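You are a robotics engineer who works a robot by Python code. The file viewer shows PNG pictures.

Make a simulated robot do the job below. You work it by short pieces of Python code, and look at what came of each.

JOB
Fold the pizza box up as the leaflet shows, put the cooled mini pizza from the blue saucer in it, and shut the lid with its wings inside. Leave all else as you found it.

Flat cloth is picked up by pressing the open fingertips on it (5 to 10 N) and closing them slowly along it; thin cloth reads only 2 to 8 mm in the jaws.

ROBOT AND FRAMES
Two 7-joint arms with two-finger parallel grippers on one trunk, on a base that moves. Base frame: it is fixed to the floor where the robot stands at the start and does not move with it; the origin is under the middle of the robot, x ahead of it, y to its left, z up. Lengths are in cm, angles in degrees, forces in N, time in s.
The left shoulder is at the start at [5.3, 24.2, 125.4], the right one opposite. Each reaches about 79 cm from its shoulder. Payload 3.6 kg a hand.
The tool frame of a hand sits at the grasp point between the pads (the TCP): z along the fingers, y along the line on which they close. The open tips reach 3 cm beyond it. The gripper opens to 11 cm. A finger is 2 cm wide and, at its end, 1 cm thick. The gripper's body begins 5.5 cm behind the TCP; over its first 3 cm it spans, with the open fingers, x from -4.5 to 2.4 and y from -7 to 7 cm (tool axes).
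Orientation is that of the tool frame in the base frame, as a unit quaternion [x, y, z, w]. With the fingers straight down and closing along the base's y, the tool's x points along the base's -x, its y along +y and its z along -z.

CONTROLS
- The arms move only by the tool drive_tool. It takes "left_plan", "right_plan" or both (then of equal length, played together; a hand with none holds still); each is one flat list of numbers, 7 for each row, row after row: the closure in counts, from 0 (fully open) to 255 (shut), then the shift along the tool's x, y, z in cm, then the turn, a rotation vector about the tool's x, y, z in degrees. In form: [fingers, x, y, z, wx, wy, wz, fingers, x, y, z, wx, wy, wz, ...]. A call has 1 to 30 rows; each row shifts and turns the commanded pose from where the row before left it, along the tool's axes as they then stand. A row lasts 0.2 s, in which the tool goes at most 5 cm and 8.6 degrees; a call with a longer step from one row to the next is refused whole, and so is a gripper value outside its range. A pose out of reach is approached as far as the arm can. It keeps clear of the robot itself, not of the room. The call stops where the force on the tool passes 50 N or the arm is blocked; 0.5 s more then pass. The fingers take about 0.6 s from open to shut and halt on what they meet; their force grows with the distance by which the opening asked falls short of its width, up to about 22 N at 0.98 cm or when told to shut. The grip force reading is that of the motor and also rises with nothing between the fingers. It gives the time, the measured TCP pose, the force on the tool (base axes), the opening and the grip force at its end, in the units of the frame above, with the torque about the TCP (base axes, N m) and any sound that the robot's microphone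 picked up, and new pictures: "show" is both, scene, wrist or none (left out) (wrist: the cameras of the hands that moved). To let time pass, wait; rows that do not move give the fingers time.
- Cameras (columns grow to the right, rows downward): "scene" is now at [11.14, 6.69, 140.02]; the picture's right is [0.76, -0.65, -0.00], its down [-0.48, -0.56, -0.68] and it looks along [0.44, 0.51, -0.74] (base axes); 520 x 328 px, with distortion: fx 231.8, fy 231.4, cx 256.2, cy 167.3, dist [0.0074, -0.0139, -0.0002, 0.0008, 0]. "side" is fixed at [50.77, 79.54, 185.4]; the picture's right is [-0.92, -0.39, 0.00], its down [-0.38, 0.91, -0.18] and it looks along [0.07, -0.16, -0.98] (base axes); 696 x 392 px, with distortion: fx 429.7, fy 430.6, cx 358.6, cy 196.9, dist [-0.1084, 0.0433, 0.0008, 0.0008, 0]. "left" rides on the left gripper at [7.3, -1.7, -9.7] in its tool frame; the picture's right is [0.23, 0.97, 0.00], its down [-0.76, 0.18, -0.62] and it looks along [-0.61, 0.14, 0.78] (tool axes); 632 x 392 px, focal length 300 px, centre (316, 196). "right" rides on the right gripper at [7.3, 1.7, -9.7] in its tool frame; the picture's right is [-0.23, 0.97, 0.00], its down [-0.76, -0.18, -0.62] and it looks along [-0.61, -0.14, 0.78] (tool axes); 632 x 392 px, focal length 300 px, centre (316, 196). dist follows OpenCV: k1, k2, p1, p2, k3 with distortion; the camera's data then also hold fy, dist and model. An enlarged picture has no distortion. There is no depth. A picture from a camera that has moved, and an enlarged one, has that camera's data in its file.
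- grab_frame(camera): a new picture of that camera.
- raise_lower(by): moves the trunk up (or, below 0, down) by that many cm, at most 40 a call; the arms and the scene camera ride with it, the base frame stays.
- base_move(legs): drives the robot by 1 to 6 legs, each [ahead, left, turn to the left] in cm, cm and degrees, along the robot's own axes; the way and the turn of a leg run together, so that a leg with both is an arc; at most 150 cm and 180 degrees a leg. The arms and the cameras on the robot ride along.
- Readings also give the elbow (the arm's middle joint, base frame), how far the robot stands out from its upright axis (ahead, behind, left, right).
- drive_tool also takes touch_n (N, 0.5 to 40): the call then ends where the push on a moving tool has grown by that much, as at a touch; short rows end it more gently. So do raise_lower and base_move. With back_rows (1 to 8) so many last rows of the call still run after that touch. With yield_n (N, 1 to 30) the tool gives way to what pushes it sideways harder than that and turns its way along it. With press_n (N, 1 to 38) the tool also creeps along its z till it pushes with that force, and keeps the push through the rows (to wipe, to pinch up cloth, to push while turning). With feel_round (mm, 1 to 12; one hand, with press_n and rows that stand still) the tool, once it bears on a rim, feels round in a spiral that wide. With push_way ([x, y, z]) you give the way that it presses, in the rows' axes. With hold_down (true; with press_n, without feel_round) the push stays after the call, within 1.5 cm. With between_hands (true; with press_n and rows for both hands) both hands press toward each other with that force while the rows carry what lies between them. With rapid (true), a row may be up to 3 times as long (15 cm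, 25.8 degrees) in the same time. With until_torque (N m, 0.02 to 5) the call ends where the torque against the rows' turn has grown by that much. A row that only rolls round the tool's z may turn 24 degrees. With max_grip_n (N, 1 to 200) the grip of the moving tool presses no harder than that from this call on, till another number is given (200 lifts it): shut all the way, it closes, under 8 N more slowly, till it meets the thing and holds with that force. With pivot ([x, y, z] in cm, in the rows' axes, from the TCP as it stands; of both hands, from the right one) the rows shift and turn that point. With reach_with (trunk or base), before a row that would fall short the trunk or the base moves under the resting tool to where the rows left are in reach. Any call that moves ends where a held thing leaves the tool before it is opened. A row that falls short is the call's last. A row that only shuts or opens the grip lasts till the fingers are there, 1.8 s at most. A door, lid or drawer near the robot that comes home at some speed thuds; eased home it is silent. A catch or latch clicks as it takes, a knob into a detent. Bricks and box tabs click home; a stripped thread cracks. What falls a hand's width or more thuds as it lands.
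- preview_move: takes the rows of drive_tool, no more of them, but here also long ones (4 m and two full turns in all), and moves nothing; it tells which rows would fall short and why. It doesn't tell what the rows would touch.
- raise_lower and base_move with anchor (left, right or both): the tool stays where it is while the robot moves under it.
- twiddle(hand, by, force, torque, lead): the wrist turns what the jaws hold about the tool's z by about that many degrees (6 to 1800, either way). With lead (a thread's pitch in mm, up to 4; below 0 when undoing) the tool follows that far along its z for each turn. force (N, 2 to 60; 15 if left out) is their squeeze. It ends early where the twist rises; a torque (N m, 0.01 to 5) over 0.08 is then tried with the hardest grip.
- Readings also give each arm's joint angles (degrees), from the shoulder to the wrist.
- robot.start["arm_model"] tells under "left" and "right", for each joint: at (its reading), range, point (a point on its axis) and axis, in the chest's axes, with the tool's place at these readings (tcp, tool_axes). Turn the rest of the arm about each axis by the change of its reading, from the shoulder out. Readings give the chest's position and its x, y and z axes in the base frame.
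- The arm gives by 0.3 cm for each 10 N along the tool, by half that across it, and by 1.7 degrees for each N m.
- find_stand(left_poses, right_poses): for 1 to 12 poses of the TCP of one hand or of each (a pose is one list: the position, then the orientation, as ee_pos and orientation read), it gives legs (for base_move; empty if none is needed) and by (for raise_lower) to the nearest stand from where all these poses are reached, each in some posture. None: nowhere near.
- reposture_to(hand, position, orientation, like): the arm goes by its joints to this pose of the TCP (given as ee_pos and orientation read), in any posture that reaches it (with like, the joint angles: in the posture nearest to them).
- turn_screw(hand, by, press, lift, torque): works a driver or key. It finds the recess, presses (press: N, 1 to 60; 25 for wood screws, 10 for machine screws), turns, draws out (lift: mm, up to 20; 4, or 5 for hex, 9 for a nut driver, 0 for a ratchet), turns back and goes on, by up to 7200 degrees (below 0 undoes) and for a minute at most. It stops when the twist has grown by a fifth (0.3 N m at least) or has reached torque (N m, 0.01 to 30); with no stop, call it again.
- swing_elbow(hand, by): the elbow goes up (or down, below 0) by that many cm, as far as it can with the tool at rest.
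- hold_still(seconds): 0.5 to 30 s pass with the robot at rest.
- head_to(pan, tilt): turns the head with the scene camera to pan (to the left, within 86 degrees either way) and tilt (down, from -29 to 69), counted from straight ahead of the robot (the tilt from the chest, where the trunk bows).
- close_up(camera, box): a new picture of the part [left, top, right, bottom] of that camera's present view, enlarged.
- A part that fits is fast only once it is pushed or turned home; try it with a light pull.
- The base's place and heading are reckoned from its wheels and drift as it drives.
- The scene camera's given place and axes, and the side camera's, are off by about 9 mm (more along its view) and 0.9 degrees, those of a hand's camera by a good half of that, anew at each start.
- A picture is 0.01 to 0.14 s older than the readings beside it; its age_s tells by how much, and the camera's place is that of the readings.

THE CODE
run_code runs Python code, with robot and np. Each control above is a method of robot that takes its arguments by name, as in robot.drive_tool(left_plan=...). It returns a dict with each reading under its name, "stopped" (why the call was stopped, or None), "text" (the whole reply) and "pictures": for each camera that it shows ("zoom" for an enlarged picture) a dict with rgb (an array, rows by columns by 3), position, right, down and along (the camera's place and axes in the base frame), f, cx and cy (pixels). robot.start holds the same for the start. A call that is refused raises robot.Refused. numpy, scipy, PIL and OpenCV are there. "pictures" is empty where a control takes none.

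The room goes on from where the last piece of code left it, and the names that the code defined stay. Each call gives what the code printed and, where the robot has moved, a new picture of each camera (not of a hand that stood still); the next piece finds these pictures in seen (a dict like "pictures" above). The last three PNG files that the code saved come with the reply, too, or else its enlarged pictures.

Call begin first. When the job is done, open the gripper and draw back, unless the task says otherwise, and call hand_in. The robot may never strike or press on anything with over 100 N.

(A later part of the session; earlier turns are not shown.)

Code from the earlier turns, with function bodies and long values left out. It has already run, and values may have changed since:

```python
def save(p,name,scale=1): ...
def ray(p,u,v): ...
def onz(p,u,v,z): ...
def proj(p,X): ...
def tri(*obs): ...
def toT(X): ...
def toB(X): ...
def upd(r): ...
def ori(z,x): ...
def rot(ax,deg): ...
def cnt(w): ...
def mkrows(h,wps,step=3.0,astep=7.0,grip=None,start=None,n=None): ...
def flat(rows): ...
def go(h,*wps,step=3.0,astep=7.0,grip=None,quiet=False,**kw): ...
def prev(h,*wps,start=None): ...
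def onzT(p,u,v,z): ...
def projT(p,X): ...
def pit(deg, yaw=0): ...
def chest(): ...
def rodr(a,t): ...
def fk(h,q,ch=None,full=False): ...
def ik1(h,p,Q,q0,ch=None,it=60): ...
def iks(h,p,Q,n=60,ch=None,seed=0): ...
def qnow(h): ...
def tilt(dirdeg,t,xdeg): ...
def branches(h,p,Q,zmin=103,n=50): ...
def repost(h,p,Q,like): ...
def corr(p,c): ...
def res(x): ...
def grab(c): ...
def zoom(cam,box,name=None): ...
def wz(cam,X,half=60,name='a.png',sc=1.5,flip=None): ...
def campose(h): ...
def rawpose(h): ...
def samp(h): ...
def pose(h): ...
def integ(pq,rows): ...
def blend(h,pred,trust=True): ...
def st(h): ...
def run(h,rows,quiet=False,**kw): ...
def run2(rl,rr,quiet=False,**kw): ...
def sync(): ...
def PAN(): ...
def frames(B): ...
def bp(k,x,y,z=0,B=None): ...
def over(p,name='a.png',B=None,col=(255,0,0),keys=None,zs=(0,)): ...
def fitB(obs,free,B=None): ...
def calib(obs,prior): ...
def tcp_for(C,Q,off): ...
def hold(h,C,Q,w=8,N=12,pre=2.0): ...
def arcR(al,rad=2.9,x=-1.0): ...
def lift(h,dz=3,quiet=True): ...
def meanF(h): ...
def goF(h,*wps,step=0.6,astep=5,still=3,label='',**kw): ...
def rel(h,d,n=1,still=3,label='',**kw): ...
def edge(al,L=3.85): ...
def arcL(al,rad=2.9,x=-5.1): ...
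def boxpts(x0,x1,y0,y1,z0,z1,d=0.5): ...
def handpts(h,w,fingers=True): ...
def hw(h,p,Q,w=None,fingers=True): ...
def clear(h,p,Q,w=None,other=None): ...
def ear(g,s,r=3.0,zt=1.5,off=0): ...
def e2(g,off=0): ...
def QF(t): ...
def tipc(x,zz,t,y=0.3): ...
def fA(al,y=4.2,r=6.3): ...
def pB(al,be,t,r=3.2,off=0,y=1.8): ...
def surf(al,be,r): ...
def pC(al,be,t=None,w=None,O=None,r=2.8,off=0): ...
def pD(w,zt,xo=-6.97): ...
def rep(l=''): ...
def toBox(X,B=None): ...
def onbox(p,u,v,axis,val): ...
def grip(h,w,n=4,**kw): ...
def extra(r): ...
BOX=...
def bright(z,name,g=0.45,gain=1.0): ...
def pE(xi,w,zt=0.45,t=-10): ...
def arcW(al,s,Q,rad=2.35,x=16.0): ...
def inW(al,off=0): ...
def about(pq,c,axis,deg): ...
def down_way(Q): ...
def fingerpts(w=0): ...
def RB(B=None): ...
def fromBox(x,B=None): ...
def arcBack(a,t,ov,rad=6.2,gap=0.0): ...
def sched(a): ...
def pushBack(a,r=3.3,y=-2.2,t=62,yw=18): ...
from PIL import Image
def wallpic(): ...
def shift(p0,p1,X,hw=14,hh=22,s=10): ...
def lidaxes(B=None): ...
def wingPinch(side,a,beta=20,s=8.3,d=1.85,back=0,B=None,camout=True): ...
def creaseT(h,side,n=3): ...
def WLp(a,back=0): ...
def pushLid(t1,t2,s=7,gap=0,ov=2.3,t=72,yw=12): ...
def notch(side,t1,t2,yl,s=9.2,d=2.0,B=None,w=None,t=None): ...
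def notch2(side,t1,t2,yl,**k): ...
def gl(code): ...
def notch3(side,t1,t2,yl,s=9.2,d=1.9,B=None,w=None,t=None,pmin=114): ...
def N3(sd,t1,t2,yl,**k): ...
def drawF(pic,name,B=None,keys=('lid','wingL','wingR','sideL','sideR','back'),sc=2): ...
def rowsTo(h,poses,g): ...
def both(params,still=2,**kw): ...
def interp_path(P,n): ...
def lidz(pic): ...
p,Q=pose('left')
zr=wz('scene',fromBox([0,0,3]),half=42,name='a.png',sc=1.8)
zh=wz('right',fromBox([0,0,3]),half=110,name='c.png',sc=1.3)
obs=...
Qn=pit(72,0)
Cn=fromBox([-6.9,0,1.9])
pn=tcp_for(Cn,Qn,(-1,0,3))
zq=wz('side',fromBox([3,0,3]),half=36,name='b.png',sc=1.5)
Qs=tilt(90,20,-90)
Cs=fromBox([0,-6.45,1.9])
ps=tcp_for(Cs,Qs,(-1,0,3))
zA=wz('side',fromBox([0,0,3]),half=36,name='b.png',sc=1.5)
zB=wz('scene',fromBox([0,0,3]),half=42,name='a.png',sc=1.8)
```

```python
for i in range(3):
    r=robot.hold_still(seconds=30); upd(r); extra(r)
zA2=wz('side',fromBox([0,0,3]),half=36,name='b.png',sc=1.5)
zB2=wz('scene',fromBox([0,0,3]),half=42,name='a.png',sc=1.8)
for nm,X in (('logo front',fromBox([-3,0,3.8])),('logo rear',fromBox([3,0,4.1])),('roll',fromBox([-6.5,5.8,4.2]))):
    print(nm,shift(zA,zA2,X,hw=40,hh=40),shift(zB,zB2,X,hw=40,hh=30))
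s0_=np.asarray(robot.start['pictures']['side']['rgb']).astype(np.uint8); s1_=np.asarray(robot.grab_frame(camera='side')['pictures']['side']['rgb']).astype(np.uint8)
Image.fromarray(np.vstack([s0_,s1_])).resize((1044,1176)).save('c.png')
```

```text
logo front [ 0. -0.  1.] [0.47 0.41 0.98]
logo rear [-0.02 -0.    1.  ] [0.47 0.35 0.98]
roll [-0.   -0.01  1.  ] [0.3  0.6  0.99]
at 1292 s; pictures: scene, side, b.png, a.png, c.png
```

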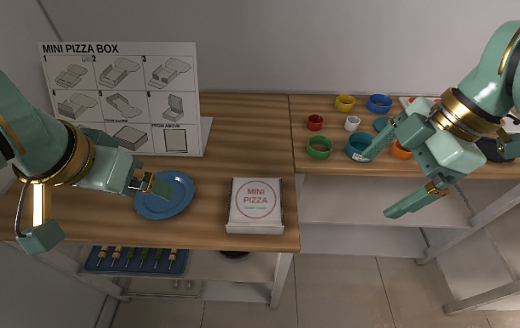

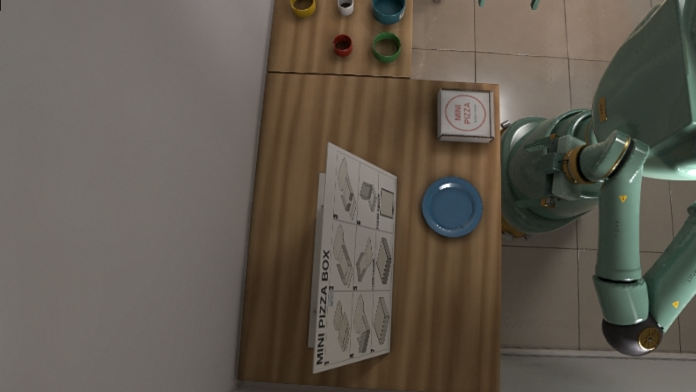

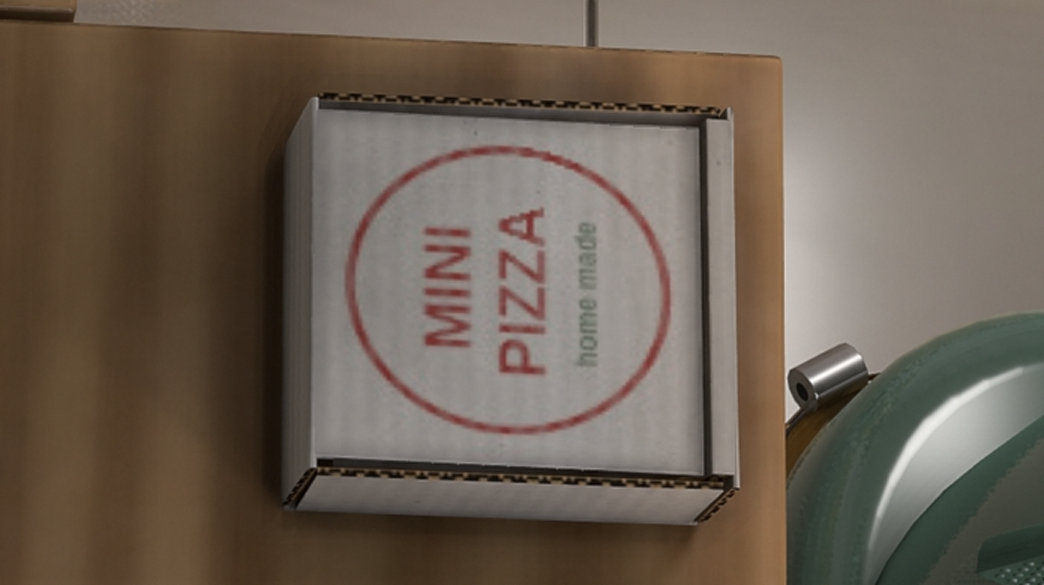

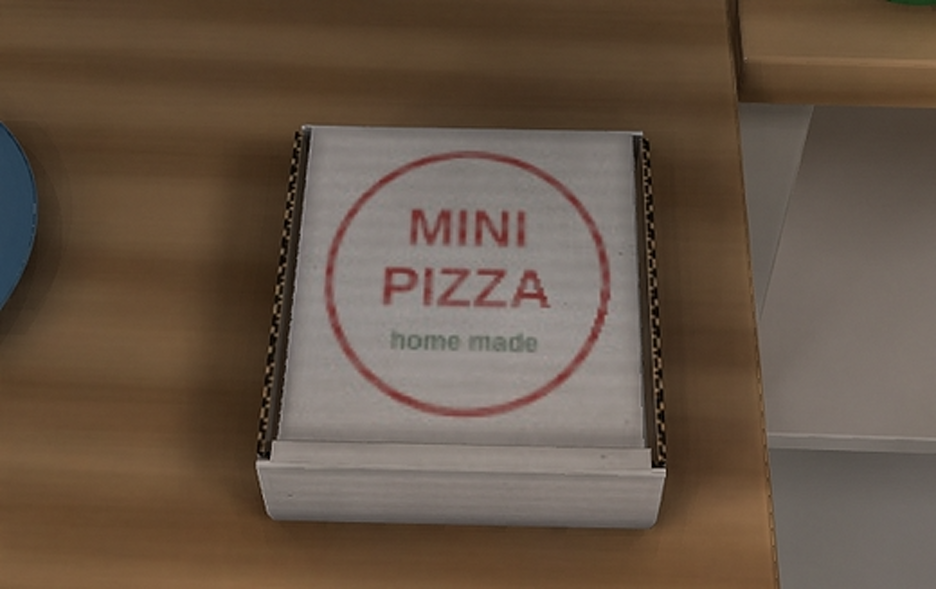

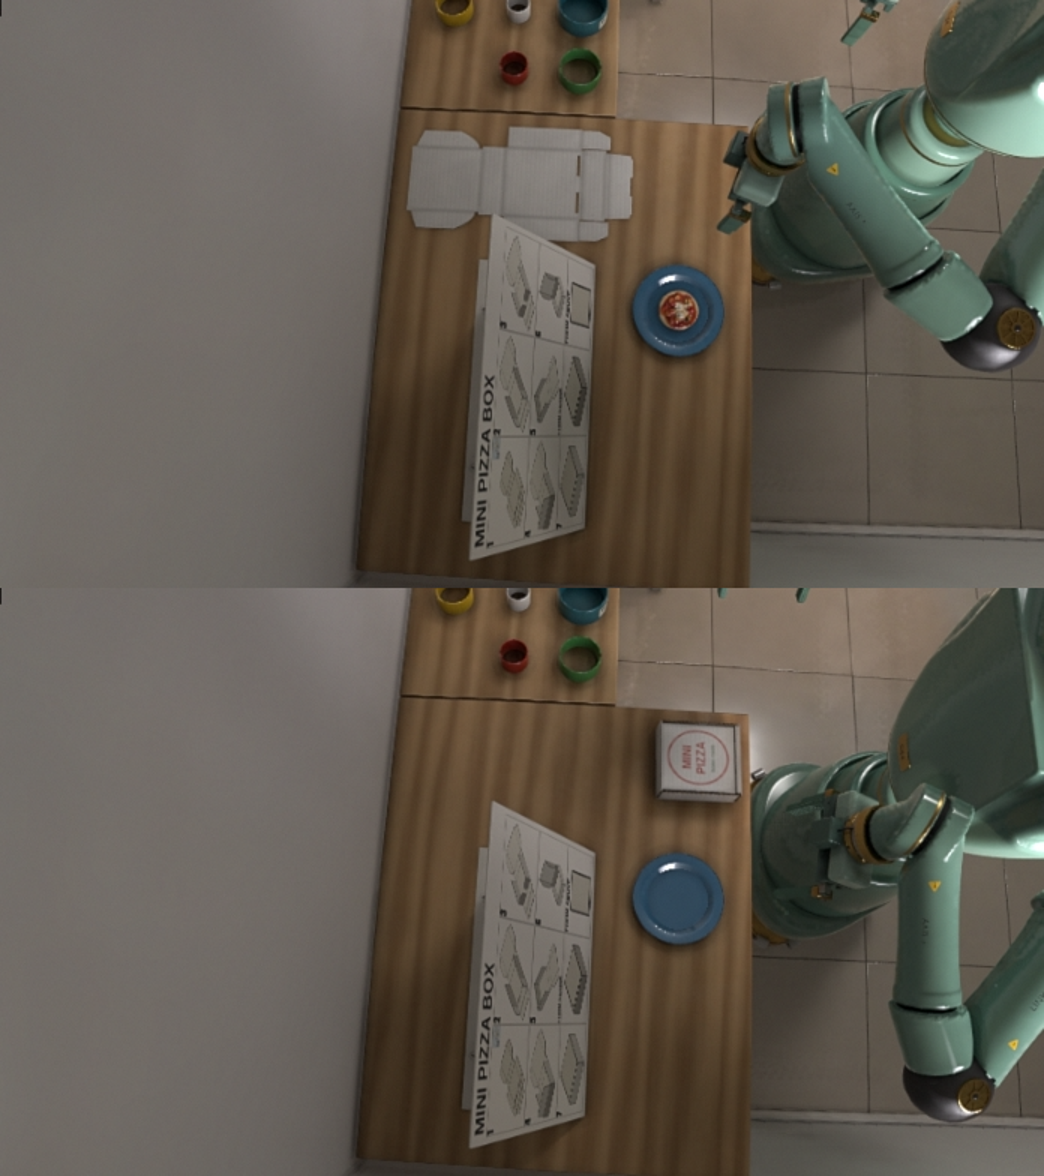

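Request:
hand_in()

```text
Handed in.
```

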